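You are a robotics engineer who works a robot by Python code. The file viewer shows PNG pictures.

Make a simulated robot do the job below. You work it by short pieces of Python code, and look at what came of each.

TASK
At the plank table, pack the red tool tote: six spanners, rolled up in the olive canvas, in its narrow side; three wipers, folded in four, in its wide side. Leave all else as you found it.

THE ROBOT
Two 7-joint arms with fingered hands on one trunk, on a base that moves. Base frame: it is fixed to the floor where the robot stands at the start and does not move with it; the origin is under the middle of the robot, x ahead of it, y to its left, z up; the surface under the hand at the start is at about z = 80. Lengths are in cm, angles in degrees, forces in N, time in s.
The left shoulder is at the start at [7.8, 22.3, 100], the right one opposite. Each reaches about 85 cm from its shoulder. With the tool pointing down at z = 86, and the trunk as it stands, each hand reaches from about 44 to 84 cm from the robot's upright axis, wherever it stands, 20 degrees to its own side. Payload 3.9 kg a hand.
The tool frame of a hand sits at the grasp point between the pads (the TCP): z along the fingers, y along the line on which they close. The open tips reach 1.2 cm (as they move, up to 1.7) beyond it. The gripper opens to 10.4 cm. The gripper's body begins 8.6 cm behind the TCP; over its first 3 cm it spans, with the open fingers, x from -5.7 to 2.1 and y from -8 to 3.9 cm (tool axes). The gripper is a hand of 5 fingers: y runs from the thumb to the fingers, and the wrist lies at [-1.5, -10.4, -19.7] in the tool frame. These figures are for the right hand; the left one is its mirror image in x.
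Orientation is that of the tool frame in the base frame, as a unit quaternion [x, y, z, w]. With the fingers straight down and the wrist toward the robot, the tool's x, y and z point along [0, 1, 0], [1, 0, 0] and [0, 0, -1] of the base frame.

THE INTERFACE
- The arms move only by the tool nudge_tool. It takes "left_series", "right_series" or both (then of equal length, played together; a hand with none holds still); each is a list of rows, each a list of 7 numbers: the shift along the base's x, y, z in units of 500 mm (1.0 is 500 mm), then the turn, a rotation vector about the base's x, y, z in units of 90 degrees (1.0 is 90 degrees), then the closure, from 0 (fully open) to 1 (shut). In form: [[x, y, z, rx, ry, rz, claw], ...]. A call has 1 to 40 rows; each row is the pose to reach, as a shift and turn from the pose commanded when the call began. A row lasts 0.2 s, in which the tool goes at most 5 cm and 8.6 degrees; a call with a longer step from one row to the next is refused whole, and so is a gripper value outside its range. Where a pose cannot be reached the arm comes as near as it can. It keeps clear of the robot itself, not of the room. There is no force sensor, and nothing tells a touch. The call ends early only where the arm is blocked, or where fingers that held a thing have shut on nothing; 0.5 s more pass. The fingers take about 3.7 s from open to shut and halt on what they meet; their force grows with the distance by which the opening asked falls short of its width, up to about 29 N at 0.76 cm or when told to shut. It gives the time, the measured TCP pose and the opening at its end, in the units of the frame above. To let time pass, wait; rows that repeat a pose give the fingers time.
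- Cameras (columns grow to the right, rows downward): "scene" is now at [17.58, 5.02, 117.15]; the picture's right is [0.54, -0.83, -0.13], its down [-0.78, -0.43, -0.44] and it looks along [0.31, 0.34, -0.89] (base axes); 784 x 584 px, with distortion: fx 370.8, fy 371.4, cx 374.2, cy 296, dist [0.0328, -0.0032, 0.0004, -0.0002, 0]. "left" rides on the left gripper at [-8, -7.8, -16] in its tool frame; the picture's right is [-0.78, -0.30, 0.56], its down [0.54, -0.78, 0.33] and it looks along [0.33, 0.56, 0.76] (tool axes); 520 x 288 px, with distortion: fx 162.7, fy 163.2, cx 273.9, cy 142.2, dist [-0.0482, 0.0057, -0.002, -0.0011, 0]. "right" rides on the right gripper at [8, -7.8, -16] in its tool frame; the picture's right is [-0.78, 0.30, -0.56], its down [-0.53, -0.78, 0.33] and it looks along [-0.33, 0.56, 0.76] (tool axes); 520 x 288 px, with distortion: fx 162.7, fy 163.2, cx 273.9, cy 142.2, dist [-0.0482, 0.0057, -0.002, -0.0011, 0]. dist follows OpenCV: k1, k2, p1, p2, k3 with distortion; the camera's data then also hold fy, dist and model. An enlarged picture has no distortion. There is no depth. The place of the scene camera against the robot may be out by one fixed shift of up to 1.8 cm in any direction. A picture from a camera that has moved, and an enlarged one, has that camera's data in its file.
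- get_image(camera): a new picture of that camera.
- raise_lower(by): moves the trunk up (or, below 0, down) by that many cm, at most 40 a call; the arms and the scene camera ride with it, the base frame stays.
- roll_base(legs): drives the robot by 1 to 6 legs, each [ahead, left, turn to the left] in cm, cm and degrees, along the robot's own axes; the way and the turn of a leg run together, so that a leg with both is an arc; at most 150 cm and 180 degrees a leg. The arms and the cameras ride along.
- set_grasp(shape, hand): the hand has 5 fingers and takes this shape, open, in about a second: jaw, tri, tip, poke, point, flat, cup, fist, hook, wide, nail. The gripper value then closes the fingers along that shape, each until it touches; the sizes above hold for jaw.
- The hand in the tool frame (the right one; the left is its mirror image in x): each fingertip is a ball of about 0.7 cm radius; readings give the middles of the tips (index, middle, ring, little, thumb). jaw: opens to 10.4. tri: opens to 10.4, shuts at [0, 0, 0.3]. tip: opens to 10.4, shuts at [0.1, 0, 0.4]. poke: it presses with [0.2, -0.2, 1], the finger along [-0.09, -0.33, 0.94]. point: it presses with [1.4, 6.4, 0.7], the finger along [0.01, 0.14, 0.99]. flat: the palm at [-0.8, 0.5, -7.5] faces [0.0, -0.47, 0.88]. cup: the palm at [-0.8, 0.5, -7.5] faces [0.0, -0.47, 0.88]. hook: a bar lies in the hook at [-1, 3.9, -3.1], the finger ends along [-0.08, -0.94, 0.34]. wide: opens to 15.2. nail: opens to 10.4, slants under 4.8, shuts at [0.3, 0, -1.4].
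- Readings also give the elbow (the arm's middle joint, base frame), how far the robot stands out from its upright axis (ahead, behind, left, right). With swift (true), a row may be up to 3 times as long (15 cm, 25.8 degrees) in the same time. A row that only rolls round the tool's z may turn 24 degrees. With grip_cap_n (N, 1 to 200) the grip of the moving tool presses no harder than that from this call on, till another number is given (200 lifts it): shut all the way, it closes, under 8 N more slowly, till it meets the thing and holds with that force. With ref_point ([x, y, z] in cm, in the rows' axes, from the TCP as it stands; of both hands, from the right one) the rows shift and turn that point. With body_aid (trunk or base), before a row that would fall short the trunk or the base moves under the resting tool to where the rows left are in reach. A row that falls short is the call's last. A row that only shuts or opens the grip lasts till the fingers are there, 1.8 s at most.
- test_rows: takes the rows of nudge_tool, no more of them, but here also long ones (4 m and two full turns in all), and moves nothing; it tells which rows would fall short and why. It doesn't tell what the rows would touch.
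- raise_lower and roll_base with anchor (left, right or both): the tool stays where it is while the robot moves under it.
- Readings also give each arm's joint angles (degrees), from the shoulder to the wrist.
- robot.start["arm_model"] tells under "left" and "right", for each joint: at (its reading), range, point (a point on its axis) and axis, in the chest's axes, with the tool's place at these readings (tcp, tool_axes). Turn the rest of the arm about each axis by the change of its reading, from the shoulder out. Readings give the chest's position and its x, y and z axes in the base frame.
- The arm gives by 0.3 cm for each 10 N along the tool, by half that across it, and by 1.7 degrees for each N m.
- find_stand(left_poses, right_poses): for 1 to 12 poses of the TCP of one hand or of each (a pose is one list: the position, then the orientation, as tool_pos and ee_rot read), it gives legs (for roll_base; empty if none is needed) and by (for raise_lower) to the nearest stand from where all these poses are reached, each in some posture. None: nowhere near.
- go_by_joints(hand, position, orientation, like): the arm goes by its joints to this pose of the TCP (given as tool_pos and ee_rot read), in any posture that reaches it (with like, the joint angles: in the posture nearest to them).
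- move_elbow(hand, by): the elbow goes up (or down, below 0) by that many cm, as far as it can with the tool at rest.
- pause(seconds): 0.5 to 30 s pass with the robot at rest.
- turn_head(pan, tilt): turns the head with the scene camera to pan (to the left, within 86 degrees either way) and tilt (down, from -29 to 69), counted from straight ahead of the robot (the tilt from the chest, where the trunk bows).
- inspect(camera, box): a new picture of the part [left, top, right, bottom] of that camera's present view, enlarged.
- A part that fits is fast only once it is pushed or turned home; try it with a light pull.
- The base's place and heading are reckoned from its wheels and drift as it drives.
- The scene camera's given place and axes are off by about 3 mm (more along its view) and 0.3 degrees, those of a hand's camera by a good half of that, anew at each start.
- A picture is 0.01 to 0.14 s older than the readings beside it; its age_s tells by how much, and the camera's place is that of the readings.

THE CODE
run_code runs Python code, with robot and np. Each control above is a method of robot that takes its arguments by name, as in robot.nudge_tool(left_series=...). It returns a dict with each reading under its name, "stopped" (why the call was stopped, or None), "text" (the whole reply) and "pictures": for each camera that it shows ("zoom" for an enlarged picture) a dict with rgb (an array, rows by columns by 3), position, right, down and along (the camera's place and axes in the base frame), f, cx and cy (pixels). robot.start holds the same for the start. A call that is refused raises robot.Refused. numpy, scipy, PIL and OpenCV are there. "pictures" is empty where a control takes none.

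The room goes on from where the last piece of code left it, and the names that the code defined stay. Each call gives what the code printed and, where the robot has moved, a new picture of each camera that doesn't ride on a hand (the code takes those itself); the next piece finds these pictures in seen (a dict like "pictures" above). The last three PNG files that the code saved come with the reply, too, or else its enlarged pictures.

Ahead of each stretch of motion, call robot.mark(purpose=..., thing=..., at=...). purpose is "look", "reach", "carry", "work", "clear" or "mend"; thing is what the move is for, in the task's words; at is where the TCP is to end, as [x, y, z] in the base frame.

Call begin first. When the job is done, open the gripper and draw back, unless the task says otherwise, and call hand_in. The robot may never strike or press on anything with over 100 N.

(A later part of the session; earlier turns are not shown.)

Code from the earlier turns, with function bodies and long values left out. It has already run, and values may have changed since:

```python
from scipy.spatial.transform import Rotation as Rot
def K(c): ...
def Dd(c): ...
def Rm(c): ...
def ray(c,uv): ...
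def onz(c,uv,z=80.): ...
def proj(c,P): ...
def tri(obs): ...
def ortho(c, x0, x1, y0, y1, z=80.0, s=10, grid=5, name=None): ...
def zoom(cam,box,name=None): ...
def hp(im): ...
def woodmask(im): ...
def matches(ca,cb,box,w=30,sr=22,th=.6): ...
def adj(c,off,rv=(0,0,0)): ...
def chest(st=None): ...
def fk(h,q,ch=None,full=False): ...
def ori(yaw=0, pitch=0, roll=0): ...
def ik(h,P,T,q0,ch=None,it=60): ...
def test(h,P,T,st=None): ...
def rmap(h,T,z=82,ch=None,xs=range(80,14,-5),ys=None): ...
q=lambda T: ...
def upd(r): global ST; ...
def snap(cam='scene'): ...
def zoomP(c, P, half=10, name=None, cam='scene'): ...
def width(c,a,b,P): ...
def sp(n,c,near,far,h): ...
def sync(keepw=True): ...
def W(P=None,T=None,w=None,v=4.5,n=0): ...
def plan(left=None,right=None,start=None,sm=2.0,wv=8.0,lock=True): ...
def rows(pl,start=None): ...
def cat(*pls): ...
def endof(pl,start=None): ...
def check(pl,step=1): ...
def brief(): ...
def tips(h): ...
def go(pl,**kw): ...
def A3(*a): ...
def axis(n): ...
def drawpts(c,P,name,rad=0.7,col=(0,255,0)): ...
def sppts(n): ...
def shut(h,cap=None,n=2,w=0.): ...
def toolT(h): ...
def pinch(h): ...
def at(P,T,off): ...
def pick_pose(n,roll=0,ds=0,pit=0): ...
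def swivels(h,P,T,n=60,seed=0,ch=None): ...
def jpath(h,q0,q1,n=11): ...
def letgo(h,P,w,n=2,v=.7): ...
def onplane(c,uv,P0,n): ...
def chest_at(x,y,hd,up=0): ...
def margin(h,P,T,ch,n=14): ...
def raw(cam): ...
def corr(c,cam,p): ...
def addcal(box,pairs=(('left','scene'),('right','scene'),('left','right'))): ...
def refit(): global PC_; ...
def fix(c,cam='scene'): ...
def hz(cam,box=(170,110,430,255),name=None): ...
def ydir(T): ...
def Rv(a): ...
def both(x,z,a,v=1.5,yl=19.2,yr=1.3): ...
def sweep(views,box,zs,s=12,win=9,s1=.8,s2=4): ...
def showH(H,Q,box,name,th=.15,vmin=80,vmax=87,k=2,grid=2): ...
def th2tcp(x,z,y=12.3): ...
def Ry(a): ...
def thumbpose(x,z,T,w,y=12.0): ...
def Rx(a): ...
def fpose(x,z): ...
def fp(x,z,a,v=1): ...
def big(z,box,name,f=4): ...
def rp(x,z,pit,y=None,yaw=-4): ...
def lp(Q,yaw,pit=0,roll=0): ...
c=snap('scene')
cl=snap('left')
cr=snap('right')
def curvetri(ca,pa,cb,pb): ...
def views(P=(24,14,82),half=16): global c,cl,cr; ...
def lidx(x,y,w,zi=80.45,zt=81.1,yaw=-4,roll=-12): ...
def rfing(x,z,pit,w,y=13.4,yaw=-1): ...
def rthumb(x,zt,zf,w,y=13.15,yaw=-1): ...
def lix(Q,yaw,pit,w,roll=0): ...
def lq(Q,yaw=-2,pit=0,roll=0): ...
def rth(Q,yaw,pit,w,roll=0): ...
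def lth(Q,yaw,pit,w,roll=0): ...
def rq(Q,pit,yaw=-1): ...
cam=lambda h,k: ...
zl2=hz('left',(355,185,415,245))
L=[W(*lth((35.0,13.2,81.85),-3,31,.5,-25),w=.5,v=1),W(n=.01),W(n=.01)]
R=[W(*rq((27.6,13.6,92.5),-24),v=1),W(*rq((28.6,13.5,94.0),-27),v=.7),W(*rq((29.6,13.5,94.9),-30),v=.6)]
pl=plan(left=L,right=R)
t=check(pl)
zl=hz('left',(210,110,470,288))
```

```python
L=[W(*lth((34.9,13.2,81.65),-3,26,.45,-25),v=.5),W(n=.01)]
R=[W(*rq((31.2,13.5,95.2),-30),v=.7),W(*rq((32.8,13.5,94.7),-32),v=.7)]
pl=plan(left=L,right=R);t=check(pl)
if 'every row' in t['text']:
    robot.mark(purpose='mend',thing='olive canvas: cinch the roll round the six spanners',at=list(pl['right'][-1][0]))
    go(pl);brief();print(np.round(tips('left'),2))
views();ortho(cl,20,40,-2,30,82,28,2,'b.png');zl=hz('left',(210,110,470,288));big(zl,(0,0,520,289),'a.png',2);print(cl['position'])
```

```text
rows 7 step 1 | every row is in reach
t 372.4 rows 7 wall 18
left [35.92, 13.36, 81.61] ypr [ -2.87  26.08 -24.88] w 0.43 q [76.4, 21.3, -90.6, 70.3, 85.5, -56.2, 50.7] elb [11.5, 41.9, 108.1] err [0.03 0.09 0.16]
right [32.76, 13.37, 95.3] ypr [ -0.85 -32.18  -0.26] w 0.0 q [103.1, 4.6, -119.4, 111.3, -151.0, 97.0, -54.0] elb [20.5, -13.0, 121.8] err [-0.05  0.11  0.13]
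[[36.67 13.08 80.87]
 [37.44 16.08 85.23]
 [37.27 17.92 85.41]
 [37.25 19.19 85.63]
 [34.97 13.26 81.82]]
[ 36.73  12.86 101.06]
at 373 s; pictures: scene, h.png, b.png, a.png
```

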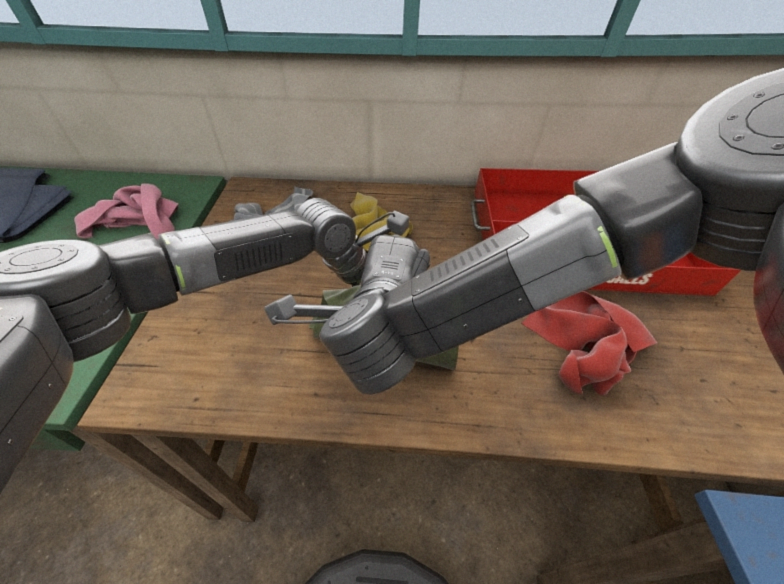

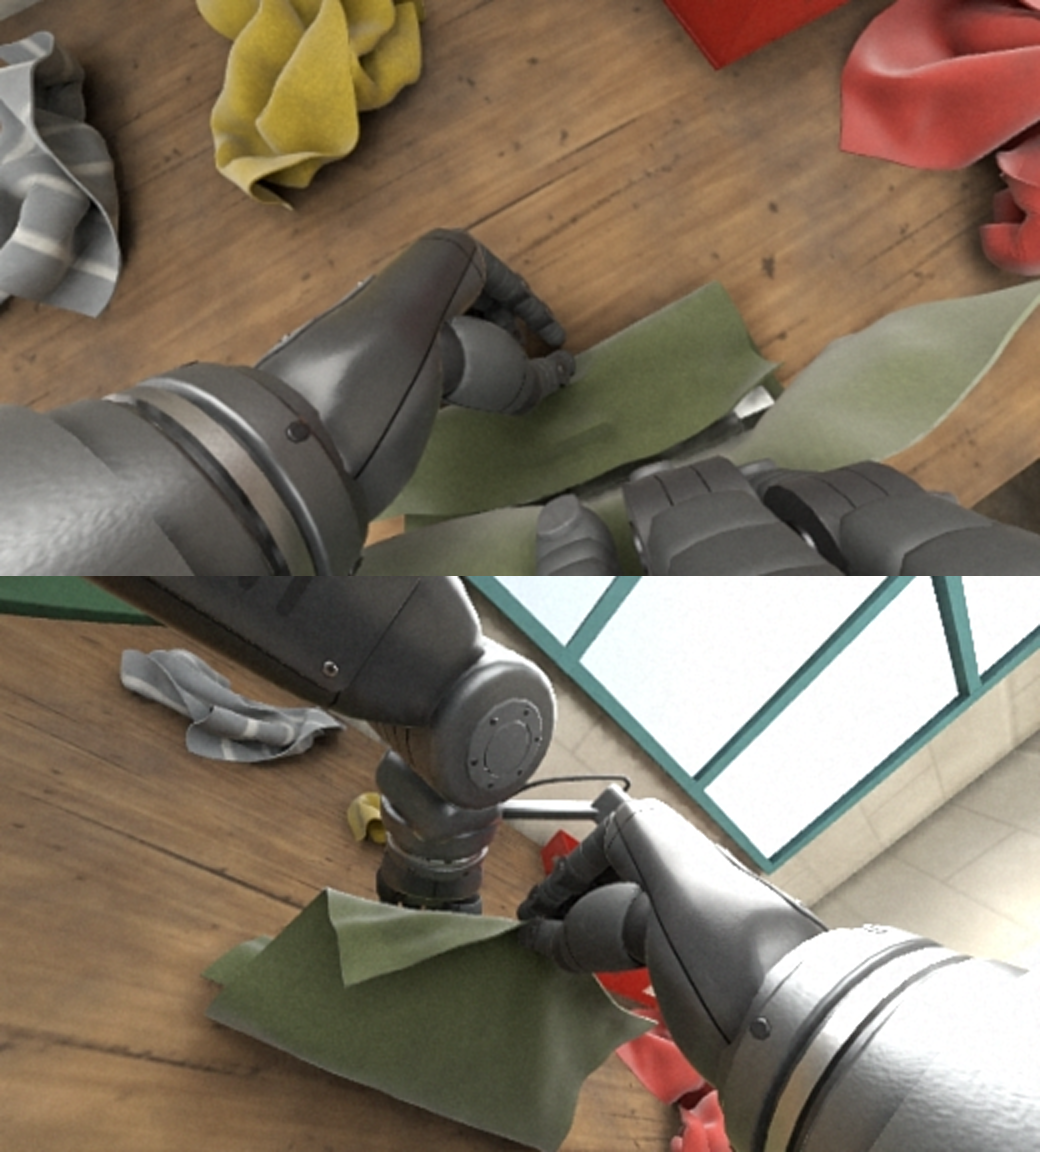

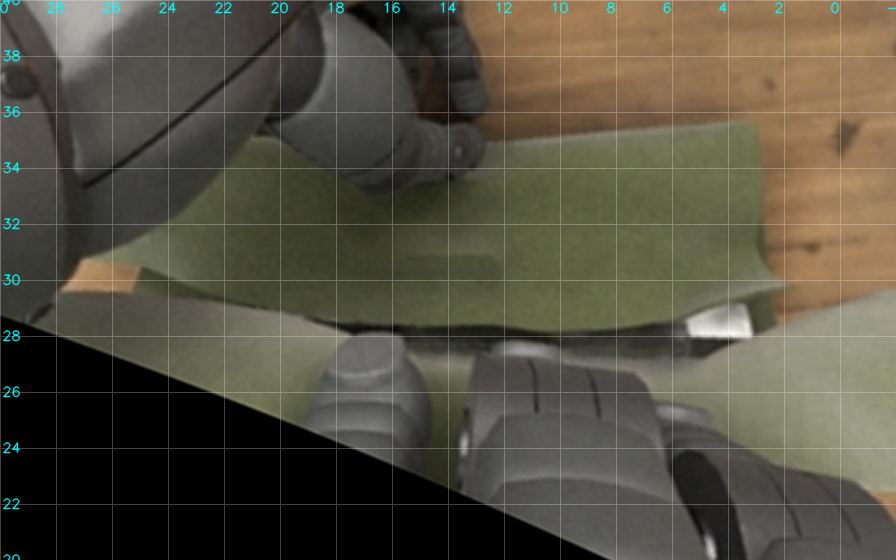

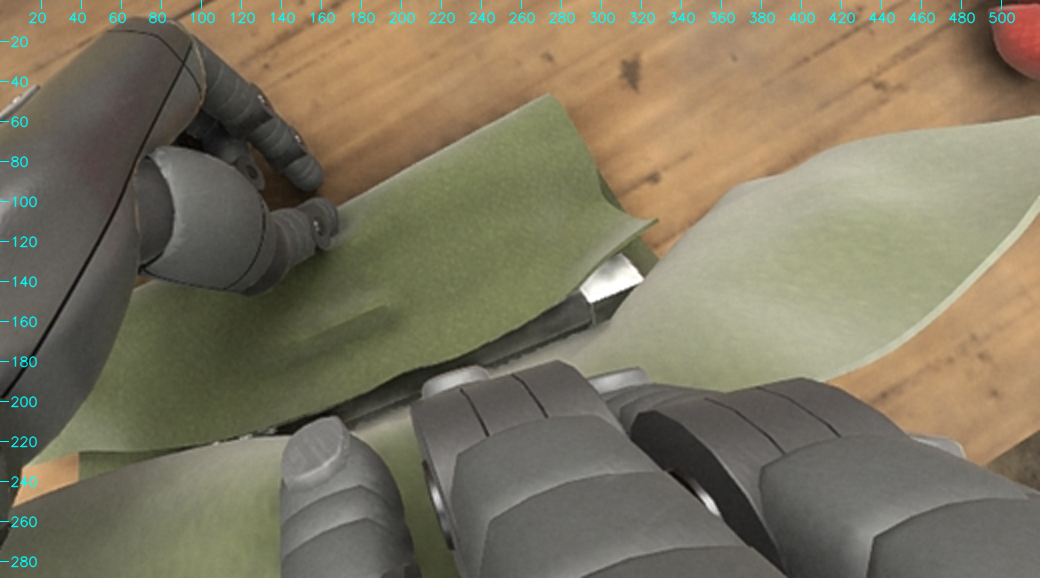

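```python
L=[W(*lth((36.8,14.5,82.6),-3,26,.45,-25),v=1.2),W(A3(40,27,85),ori(-8,20,-22),w=2,v=4),W(A3(36,39,90),ori(-12,0,-10),w=4,v=4),W(w=6,n=3),W(w=7,n=3)]
R=[W(n=.01),W(*rq((33.3,13.5,94.0),-30),v=.5),W(*rq((36.9,13.5,90.9),-12),v=1.3),W(*rq((39.2,13.5,87.0),8),v=1.3),W(*rq((39.6,13.5,83.6),20),v=1.2)]
pl=plan(left=L,right=R);t=check(pl)
print(min(np.linalg.norm(cam('left',a)-cam('right',b)) for a,b in zip(pl['left'],pl['right'])))
if 'every row' in t['text']:
    robot.mark(purpose='work',thing='olive canvas: lay the outer flap taut over the roll',at=list(pl['right'][-1][0]))
    go(pl);brief()
views();z=zoomP(c,(33,14,83),15,'z.png');zl=hz('left',(320,0,520,170));big(zl,(0,0,520,289),'a.png',2)
```

```text
rows 18 step 1 | every row is in reach
13.099273215853064
t 376.7 rows 18 wall 40
left [35.97, 39.09, 90.07] ypr [-11.98   0.01 -10.04] w 7.2 q [78.9, 57.2, -83.7, 89.4, 82.4, -46.6, 16.7] elb [-1.5, 56.9, 112.5] err [-0.03  0.09  0.07]
right [39.86, 13.43, 83.99] ypr [-0.8  19.78  0.11] w 0.0 q [89.4, 4.9, -106.6, 59.9, -100.8, 66.4, -111.9] elb [20.8, -12.9, 114.4] err [-0.12  0.18  0.11]
at 377 s; pictures: scene, h.png, z.png, a.png
```

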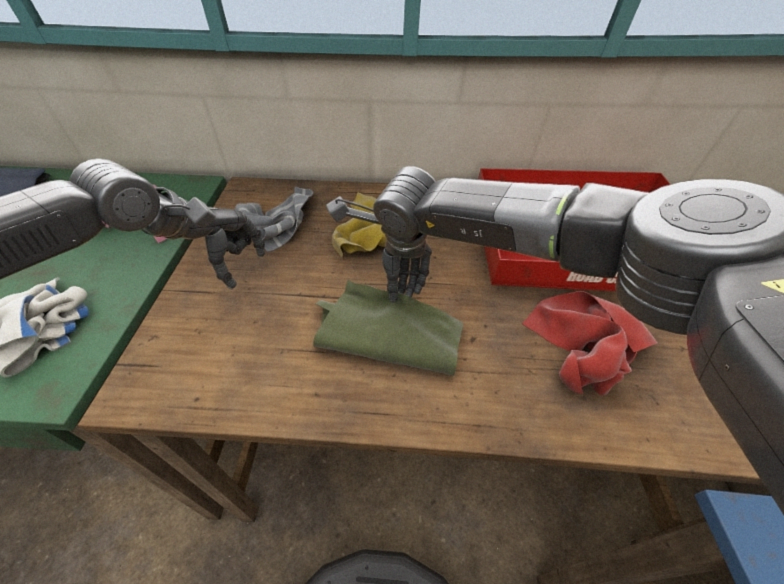

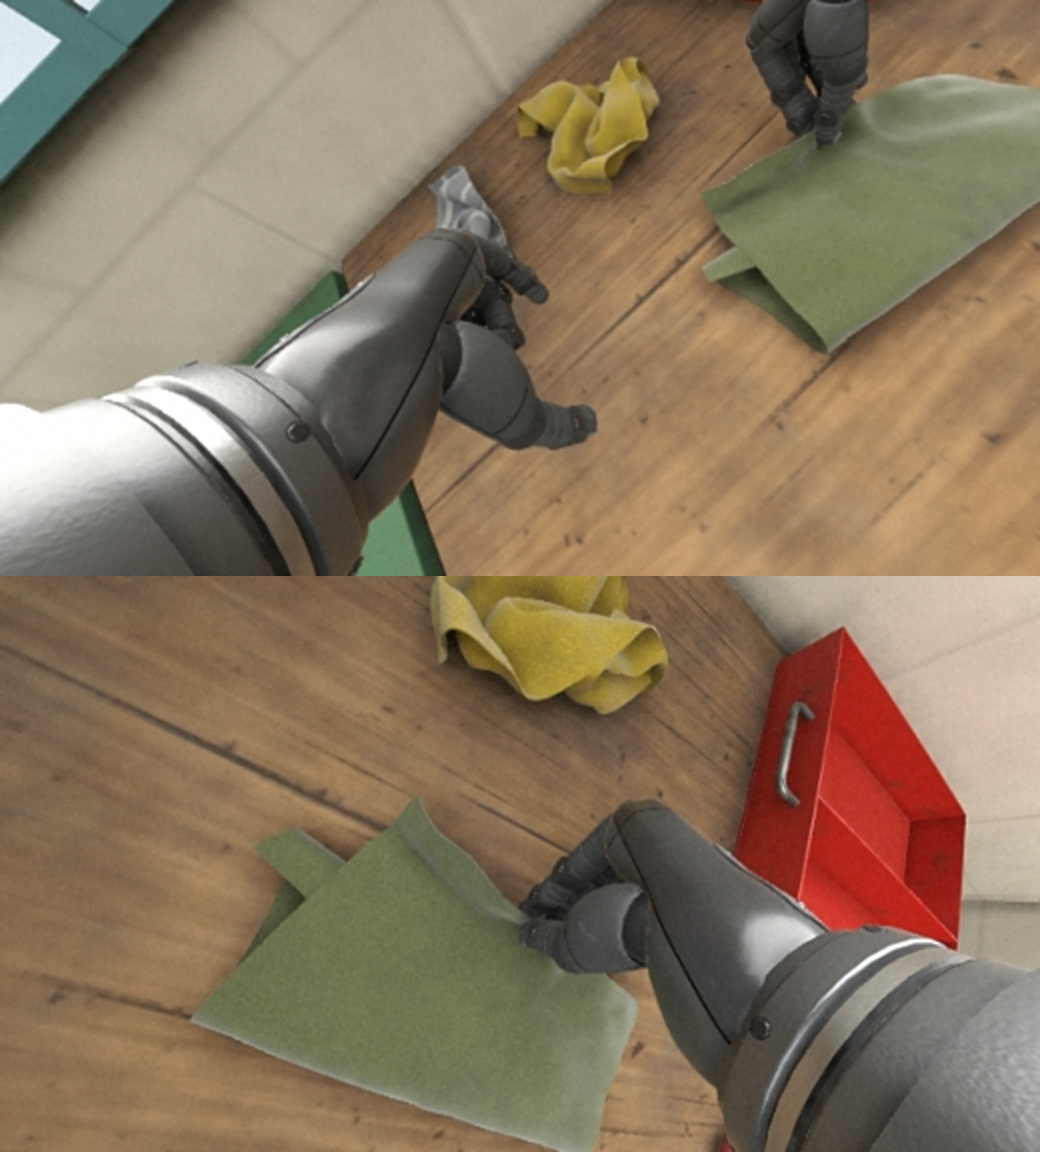

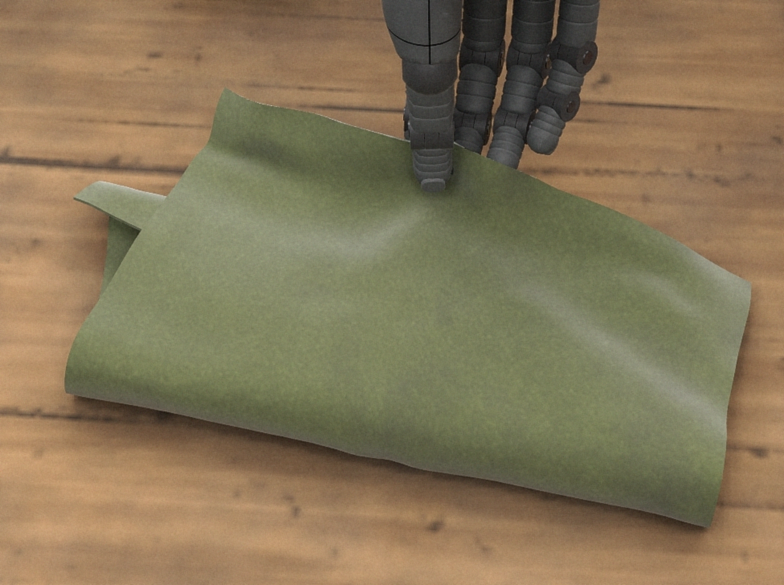

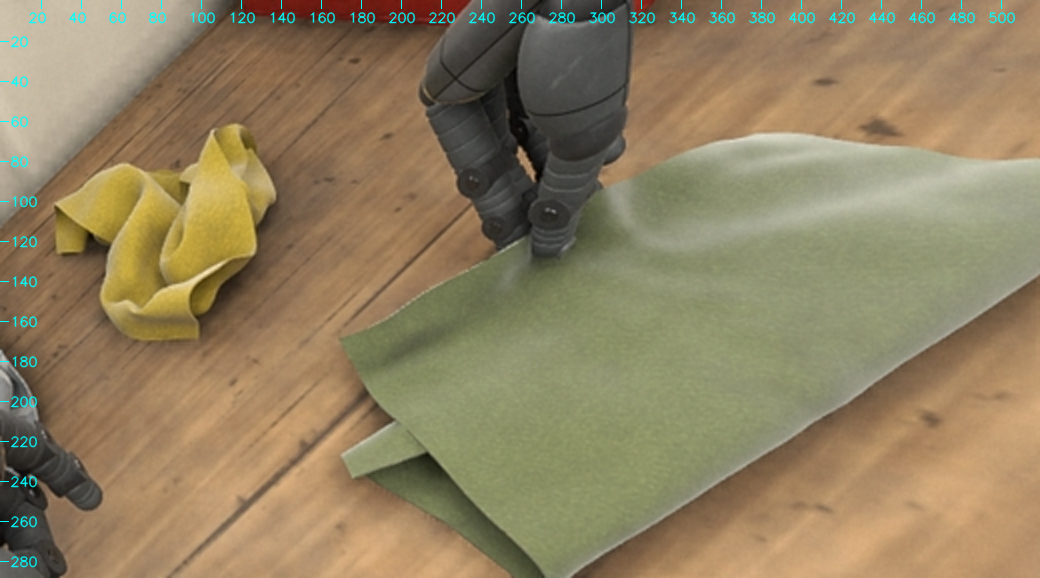

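```python
zr=hz('right',(90,95,330,288));big(zr,(0,0,520,289),'b.png',2)
print('innerCorner',tri([(z,(74,199)),(cr,(128,137))]),'innerFar',tri([(z,(97,181)),(cr,(148,126.5))]))
print('outerL',tri([(z,(225,89)),(cr,(208.5,111))]),'nearL',tri([(z,(66,392)),(cr,(96,222))]),'outerR',tri([(z,(750,285)),(cr,(318,213))]))
print([np.round(onz(z,uv,81),1) for uv in [(66,392),(380,460),(710,527)]])
box=(25,43,0,28);zs_=np.arange(80,87,.1)
H,Q,_=sweep([z,zl,zr],box,zs_,s=12,win=8);showH(H,Q,box,'a.png',th=.1,k=3,grid=1)
```

```text
innerCorner (array([35.96, 27.71, 82.11]), [0.08827407621444193, 0.08827407621444443]) innerFar (array([37.72, 27.23, 81.3 ]), [0.2094313033023536, 0.20943130330235452])
outerL (array([42.24, 22.88, 83.12]), [0.05424226597259057, 0.054242265972591575]) nearL (array([27.55, 25.76, 81.04]), [0.06203855024459488, 0.062038550244594995]) outerR (array([38.32,  0.31, 80.01]), [0.0022475691040208827, 0.002247569104011574])
[array([27.6, 25.7, 81. ]), array([26.9, 13.5, 81. ]), array([26.3,  1.5, 81. ])]
at 377 s; pictures: b.png, a.png
```

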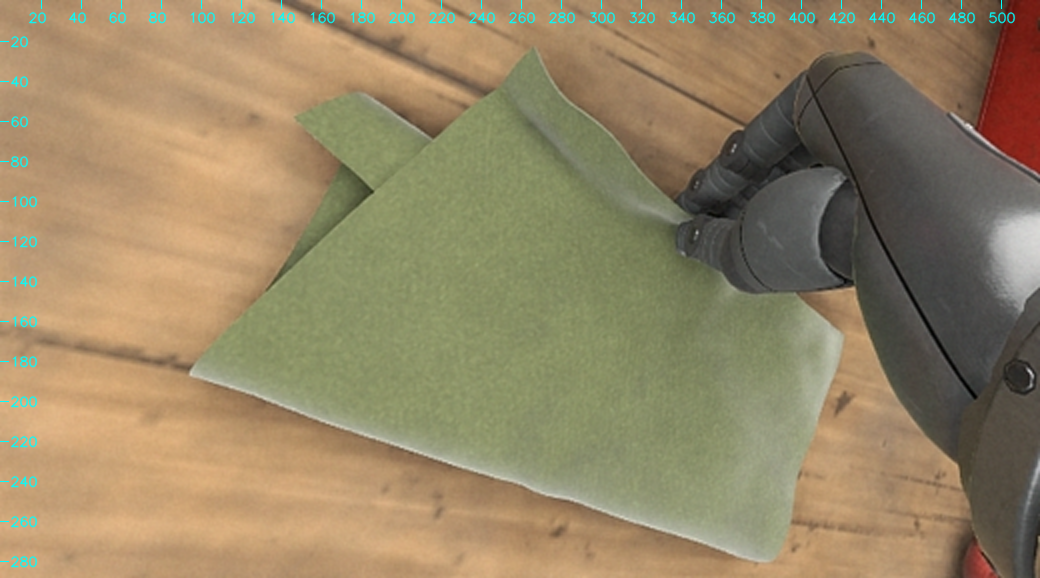

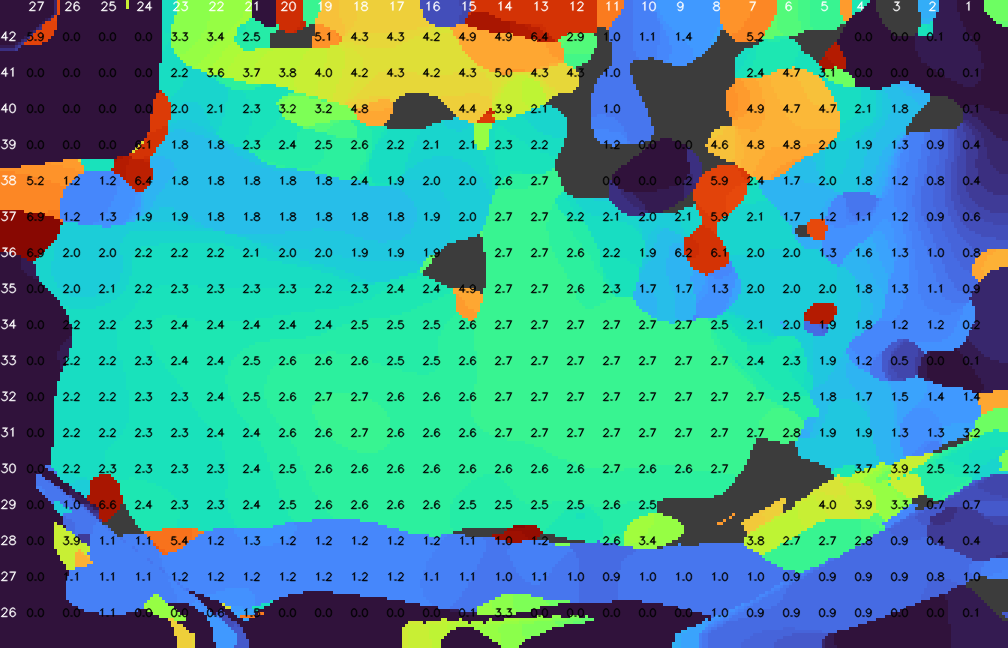

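```python
R=[W(*rq((38.2,13.5,87.5),8),v=1.8),W(*rq((34.5,13.5,91.0),-10),v=1.8),W(*rq((28.0,13.3,93.0),-24),v=1.8)]
L=[W(n=3),W(A3(40,32,88),ori(-10,10,-15),w=6,v=3),W(A3(41,20,87.5),ori(-5,12,-22),w=4.5,v=3)]
pl=plan(left=L,right=R);t=check(pl)
print(min(np.linalg.norm(cam('left',a)-cam('right',b)) for a,b in zip(pl['left'],pl['right'])))
if 'every row' in t['text']:
    robot.mark(purpose='mend',thing='olive canvas: open the slack roll to wind it tighter',at=list(pl['right'][-1][0]))
    go(pl);brief()
views();ortho(cl,22,46,-2,30,81.2,26,2,'b.png');zl=hz('left',(250,80,500,270));big(zl,(0,0,520,289),'a.png',2);print(cl['position'])
```

```text
rows 12 step 1 | every row is in reach
11.248943836307658
t 380.4 rows 12 wall 34
left [40.96, 20.06, 87.6] ypr [ -5.12  11.76 -22.03] w 4.51 q [79.6, 29.3, -85.8, 73.5, 80.9, -52.7, 41.3] elb [9.8, 46.0, 110.4] err [-0.04  0.06  0.1 ]
right [27.98, 13.27, 93.57] ypr [ -0.73 -23.92  -0.09] w 0.0 q [104.2, 3.6, -118.4, 116.4, -142.5, 96.5, -50.6] elb [20.4, -12.4, 122.6] err [-0.1   0.21  0.11]
[ 36.82  19.01 106.59]
at 381 s; pictures: scene, h.png, b.png, a.png
```

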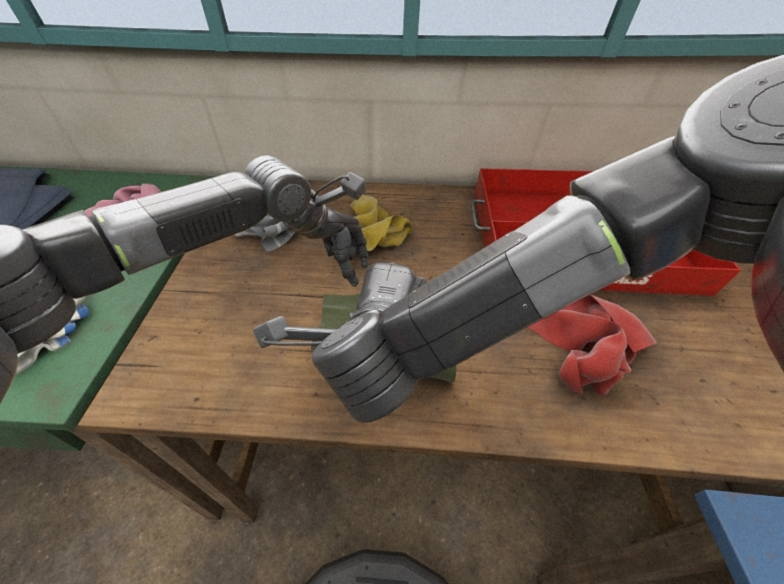

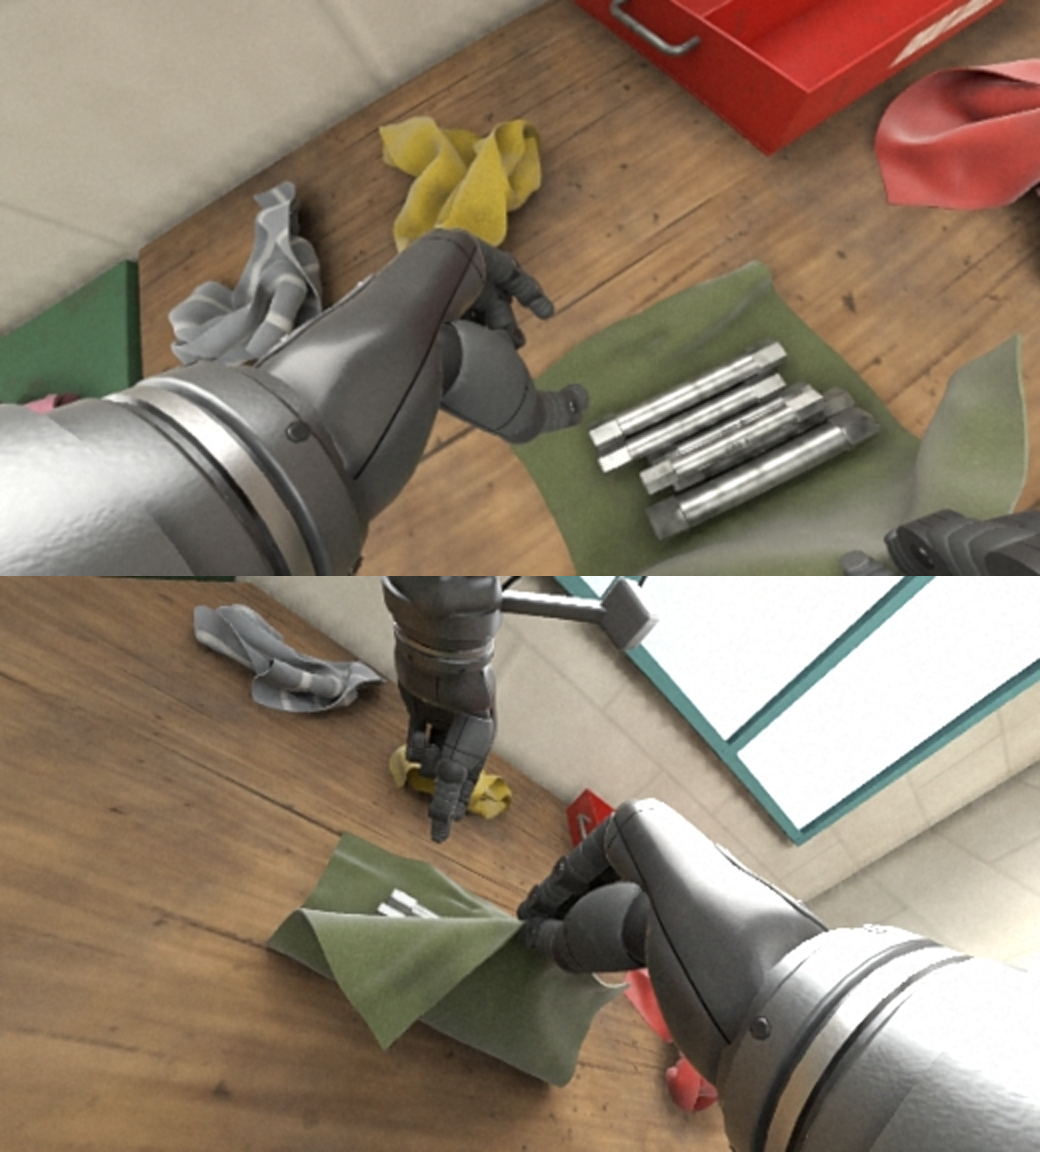

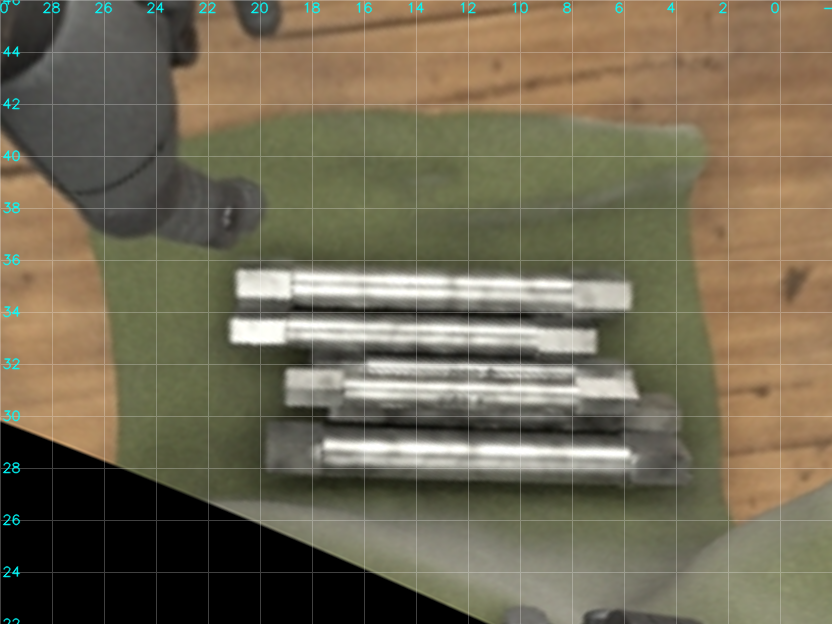

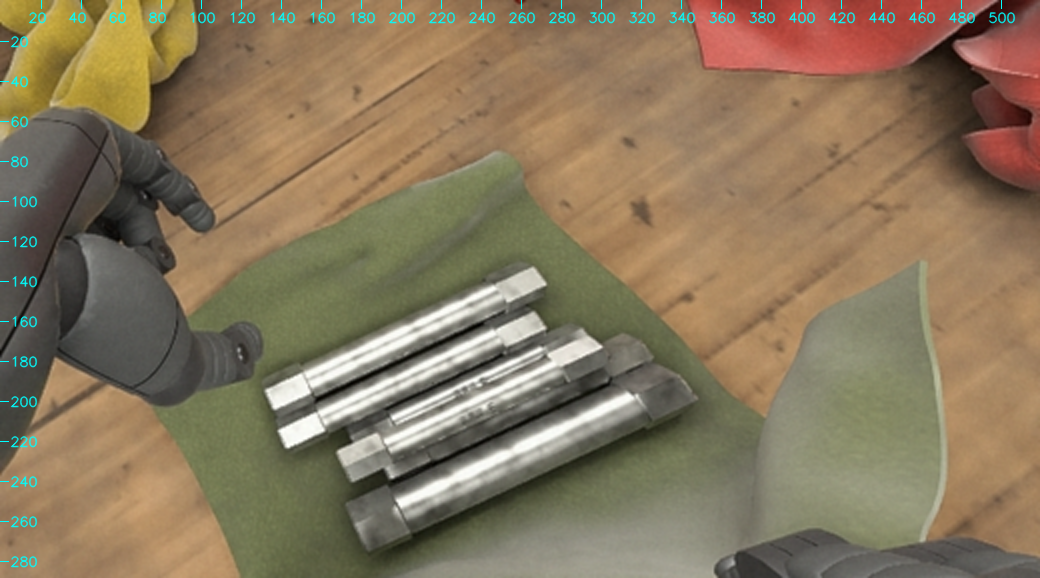

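```python
def lsq(x,z=81.2,y=12.4,tilt=20,yaw=-90):
    T=Rot.from_euler('z',yaw,degrees=True).as_matrix()@ori(0,0,-tilt);return at((x,y,z),T,(0,0,.33)),T
P_,T_=lsq(32.2);print('wrist',P_+T_@A3(1.5,-10.4,-19.7),'cam',P_+T_@A3(-8,-7.8,-16),'little',P_+T_@A3(3.75,-.9,-6.1))
L=[W(*lsq(39.5,84,15,yaw=-65),w=3.6,v=2.5),W(*lsq(37.3,81.25),w=3.2,v=1.5),W(*lsq(36.2,81.25),v=1.1),W(*lsq(32.0,81.25),v=1.1),W(n=.01),W(n=.01)]
R=[W(n=.01),W(n=.01),W(*rq((26.8,13.2,92.3),-26)),W(*rq((24.6,13.0,90.2),-30),v=1.2),W(*rq((25.6,13.0,92.2),-30),v=.7),W(*rq((27.6,13.0,93.2),-30),v=.7)]
pl=plan(left=L,right=R);t=check(pl)
print(min(np.linalg.norm(cam('left',a)-cam('right',b)) for a,b in zip(pl['left'],pl['right'])))
```

```text
wrist [40.46 22.8  99.51] cam [30.27 20.2  99.28] little [37.92 13.3  85.96]
rows 24 step 1 | left hand would fall short: row 11, 12, 13 (row 11: the arm is stretched; short by 1.1 cm and 6.0 degrees; another posture of the arm reaches the last pose; with body_aid the robot looks for a place from which the rows are in reach)
17.602099139985356
at 381 s; pictures: scene
```

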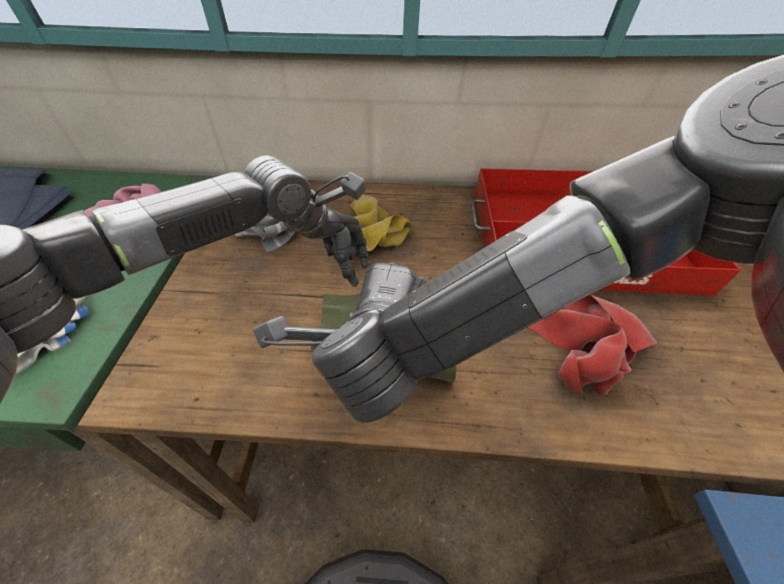

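```python
L=[W(*lsq(39.5,84,15,tilt=6,yaw=-60),w=3.6,v=2.5),W(*lsq(37.3,81.3,tilt=4),w=3.2,v=1.5),W(*lsq(36.3,81.25,tilt=5),v=1.1),W(*lsq(32.0,81.25,tilt=14),v=1.1),W(n=.01),W(n=.01)]
pl=plan(left=L,right=R);t=check(pl)
print(min(np.linalg.norm(cam('left',a)-cam('right',b)) for a,b in zip(pl['left'],pl['right'])),cam('left',pl['left'][-1]))
if 'every row' in t['text']:
    robot.mark(purpose='work',thing='six spanners pushed into a stack against the flap of the olive canvas',at=list(pl['left'][-1][0]))
    go(pl);brief();print(np.round(tips('left'),2))
views();ortho(cl,20,44,-2,30,81.2,26,2,'b.png');z=zoomP(c,(30,14,83),15,'z.png');print(cl['position'])
```

```text
rows 25 step 1 | every row is in reach
15.87301303499039 [28.19 20.2  99.03]
t 386.2 rows 25 wall 46
left [32.1, 12.35, 81.7] ypr [-89.86  -0.21 -14.01] w 3.42 q [70.7, 13.6, -78.7, 54.7, 108.7, -74.2, -60.1] elb [12.1, 37.7, 105.2] err [ 0.02 -0.05  0.13]
right [27.49, 12.9, 93.8] ypr [ -0.63 -29.84  -0.17] w 0.0 q [102.6, 1.7, -120.4, 118.2, -147.7, 103.0, -47.6] elb [20.4, -11.3, 121.7] err [-0.14  0.14  0.13]
[[31.96 10.04 81.5 ]
 [34.11 12.72 86.01]
 [35.92 13.04 86.51]
 [37.11 13.22 86.8 ]
 [31.95 14.71 81.42]]
[28.22 20.17 99.13]
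at 387 s; pictures: scene, h.png, b.png, z.png
```

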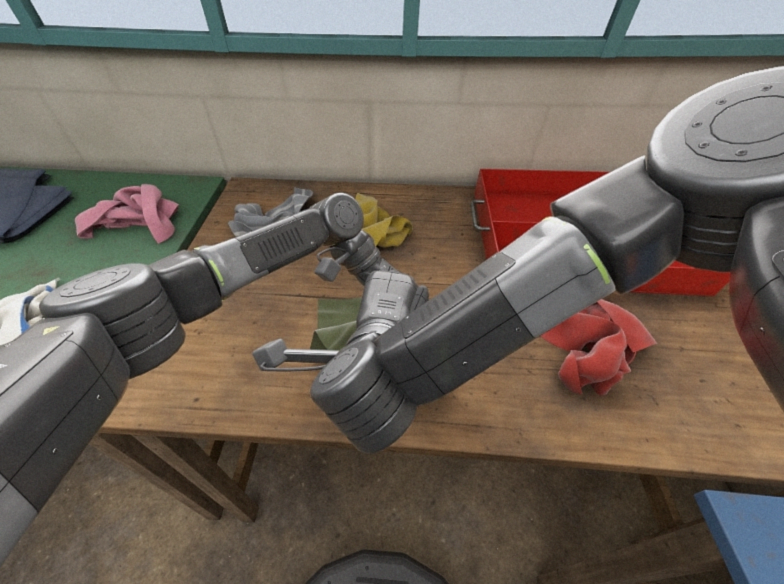

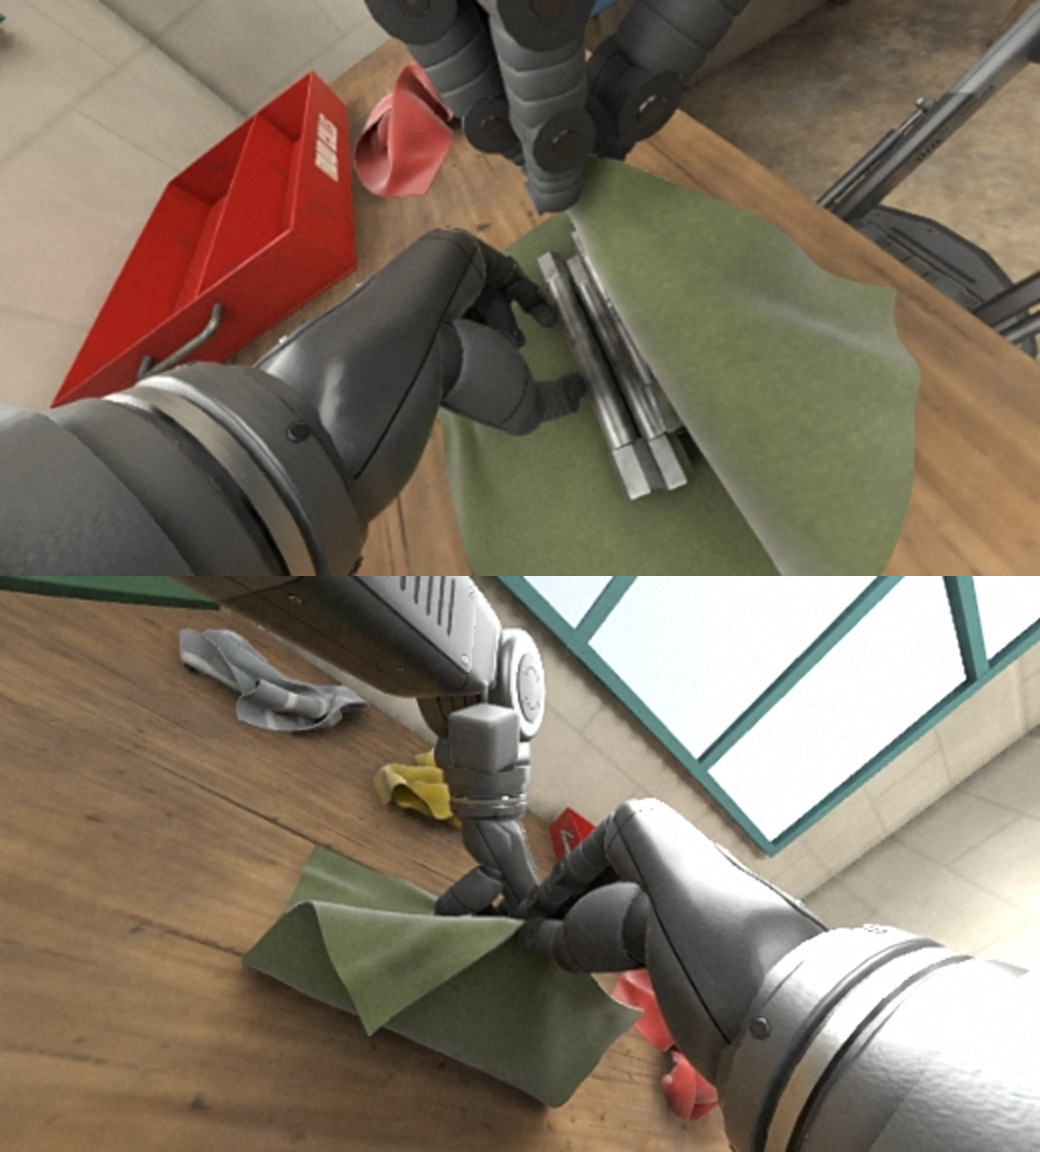

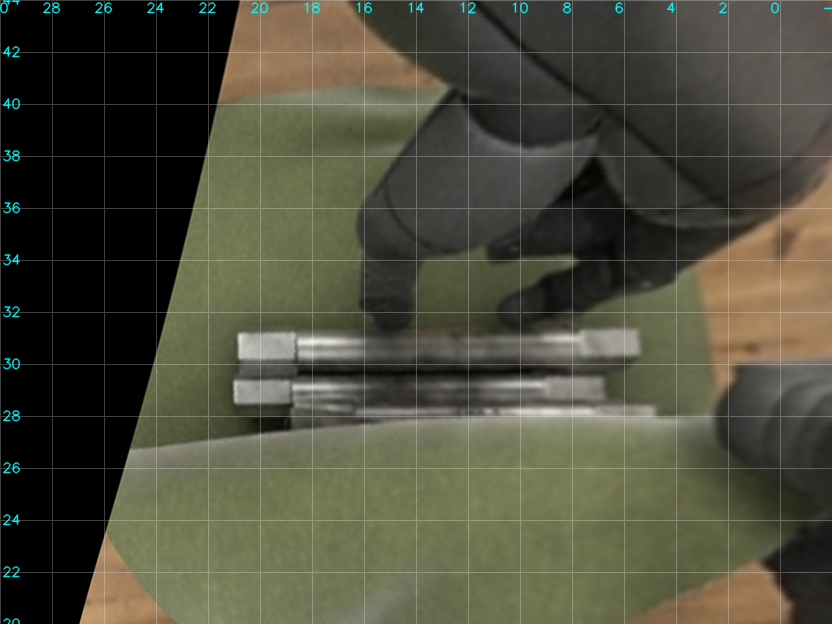

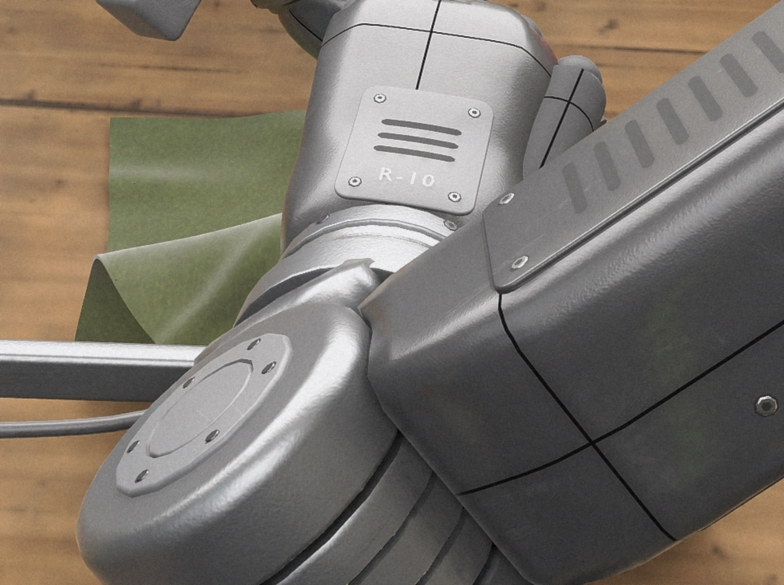

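```python
zr=hz('right',(110,130,340,280));big(zr,(0,0,520,289),'a.png',2)
for uv in [(123,190.5),(180,221),(230,245),(276,264.5)]: print([np.round(onz(cr,uv,zz),1) for zz in (80.5,81.2,82)])
zl=hz('left',(260,105,400,260));big(zl,(0,0,520,289),'b.png',2)
```

```text
[array([26.9, 25.7, 80.5]), array([26.4, 25.6, 81.2]), array([26. , 25.4, 82. ])]
[array([26. , 17.9, 80.5]), array([25.6, 18. , 81.2]), array([25.1, 18.1, 82. ])]
[array([25.3,  9.9, 80.5]), array([24.9, 10.2, 81.2]), array([24.5, 10.6, 82. ])]
[array([24.7,  1.1, 80.5]), array([24.3,  1.7, 81.2]), array([23.9,  2.4, 82. ])]
at 387 s; pictures: a.png, b.png
```

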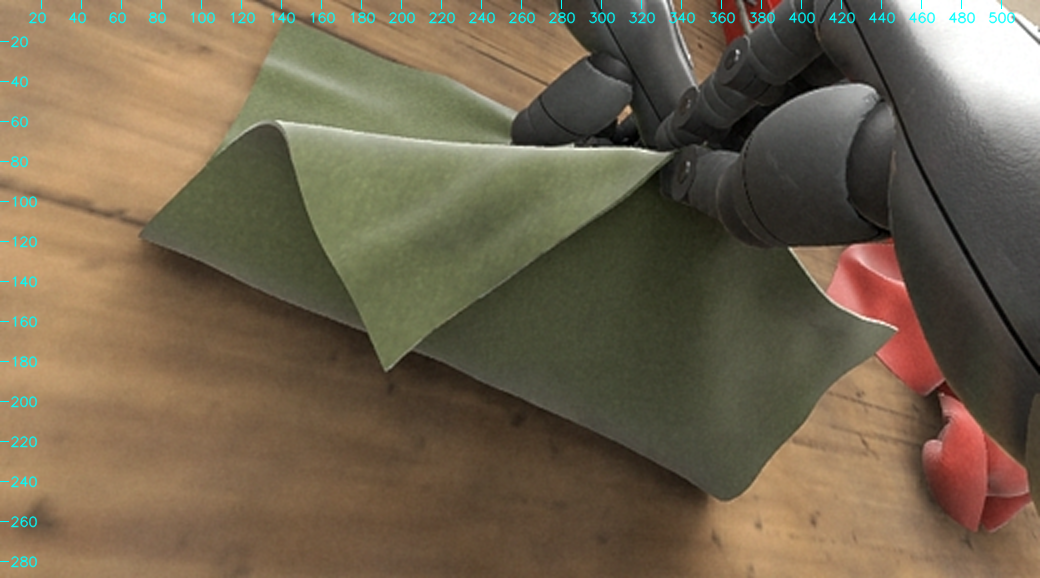

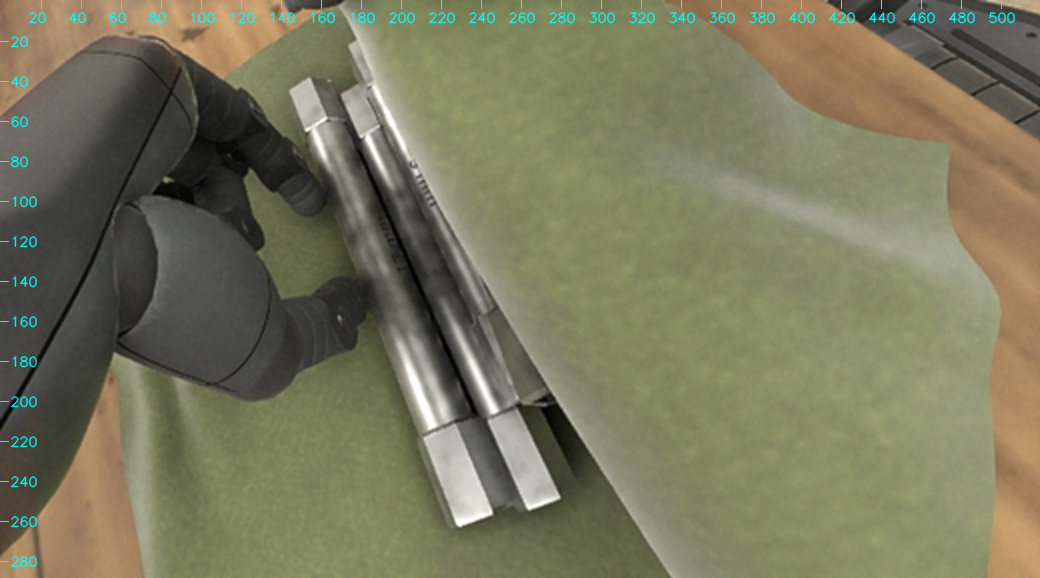

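```python
L=[W(*lsq(30.6,81.25,tilt=17),v=.6),W(*lsq(30.6,80.75,tilt=17),v=.5),W(n=.01),W(n=.01)]
R=[W(*rq((26.8,13.0,92.6),-30),v=.6),W(n=.01),W(*rq((27.0,13.0,93.9),-31),v=.6),W(*rq((29.2,13.0,93.7),-33),v=.7)]
pl=plan(left=L,right=R);t=check(pl)
if 'every row' in t['text']:
    robot.mark(purpose='work',thing='six spanners pushed into a stack against the flap of the olive canvas',at=list(pl['left'][-1][0]))
    go(pl);brief();print(np.round(tips('left'),2))
views();ortho(cl,20,44,-2,30,81.2,26,2,'b.png');ortho(cr,18,44,-2,30,80.8,26,2,'a.png');print(cl['position'])
```

```text
rows 11 step 1 | every row is in reach
t 389.5 rows 11 wall 19
left [30.73, 12.38, 81.23] ypr [-89.85  -0.21 -17.25] w 2.85 q [69.7, 13.9, -78.7, 55.2, 109.4, -75.7, -58.7] elb [11.9, 37.8, 104.7] err [ 0.03 -0.02  0.16]
right [29.06, 12.88, 94.27] ypr [ -0.87 -33.03   0.09] w 0.0 q [103.3, 1.5, -122.2, 116.7, -150.2, 102.6, -47.1] elb [20.3, -11.2, 122.0] err [-0.15  0.12  0.1 ]
[[30.56 10.19 80.85]
 [32.88 12.8  85.64]
 [34.74 13.1  85.97]
 [36.09 13.19 86.17]
 [30.66 14.38 80.95]]
[27.8  20.18 98.85]
at 390 s; pictures: scene, h.png, b.png, a.png
```

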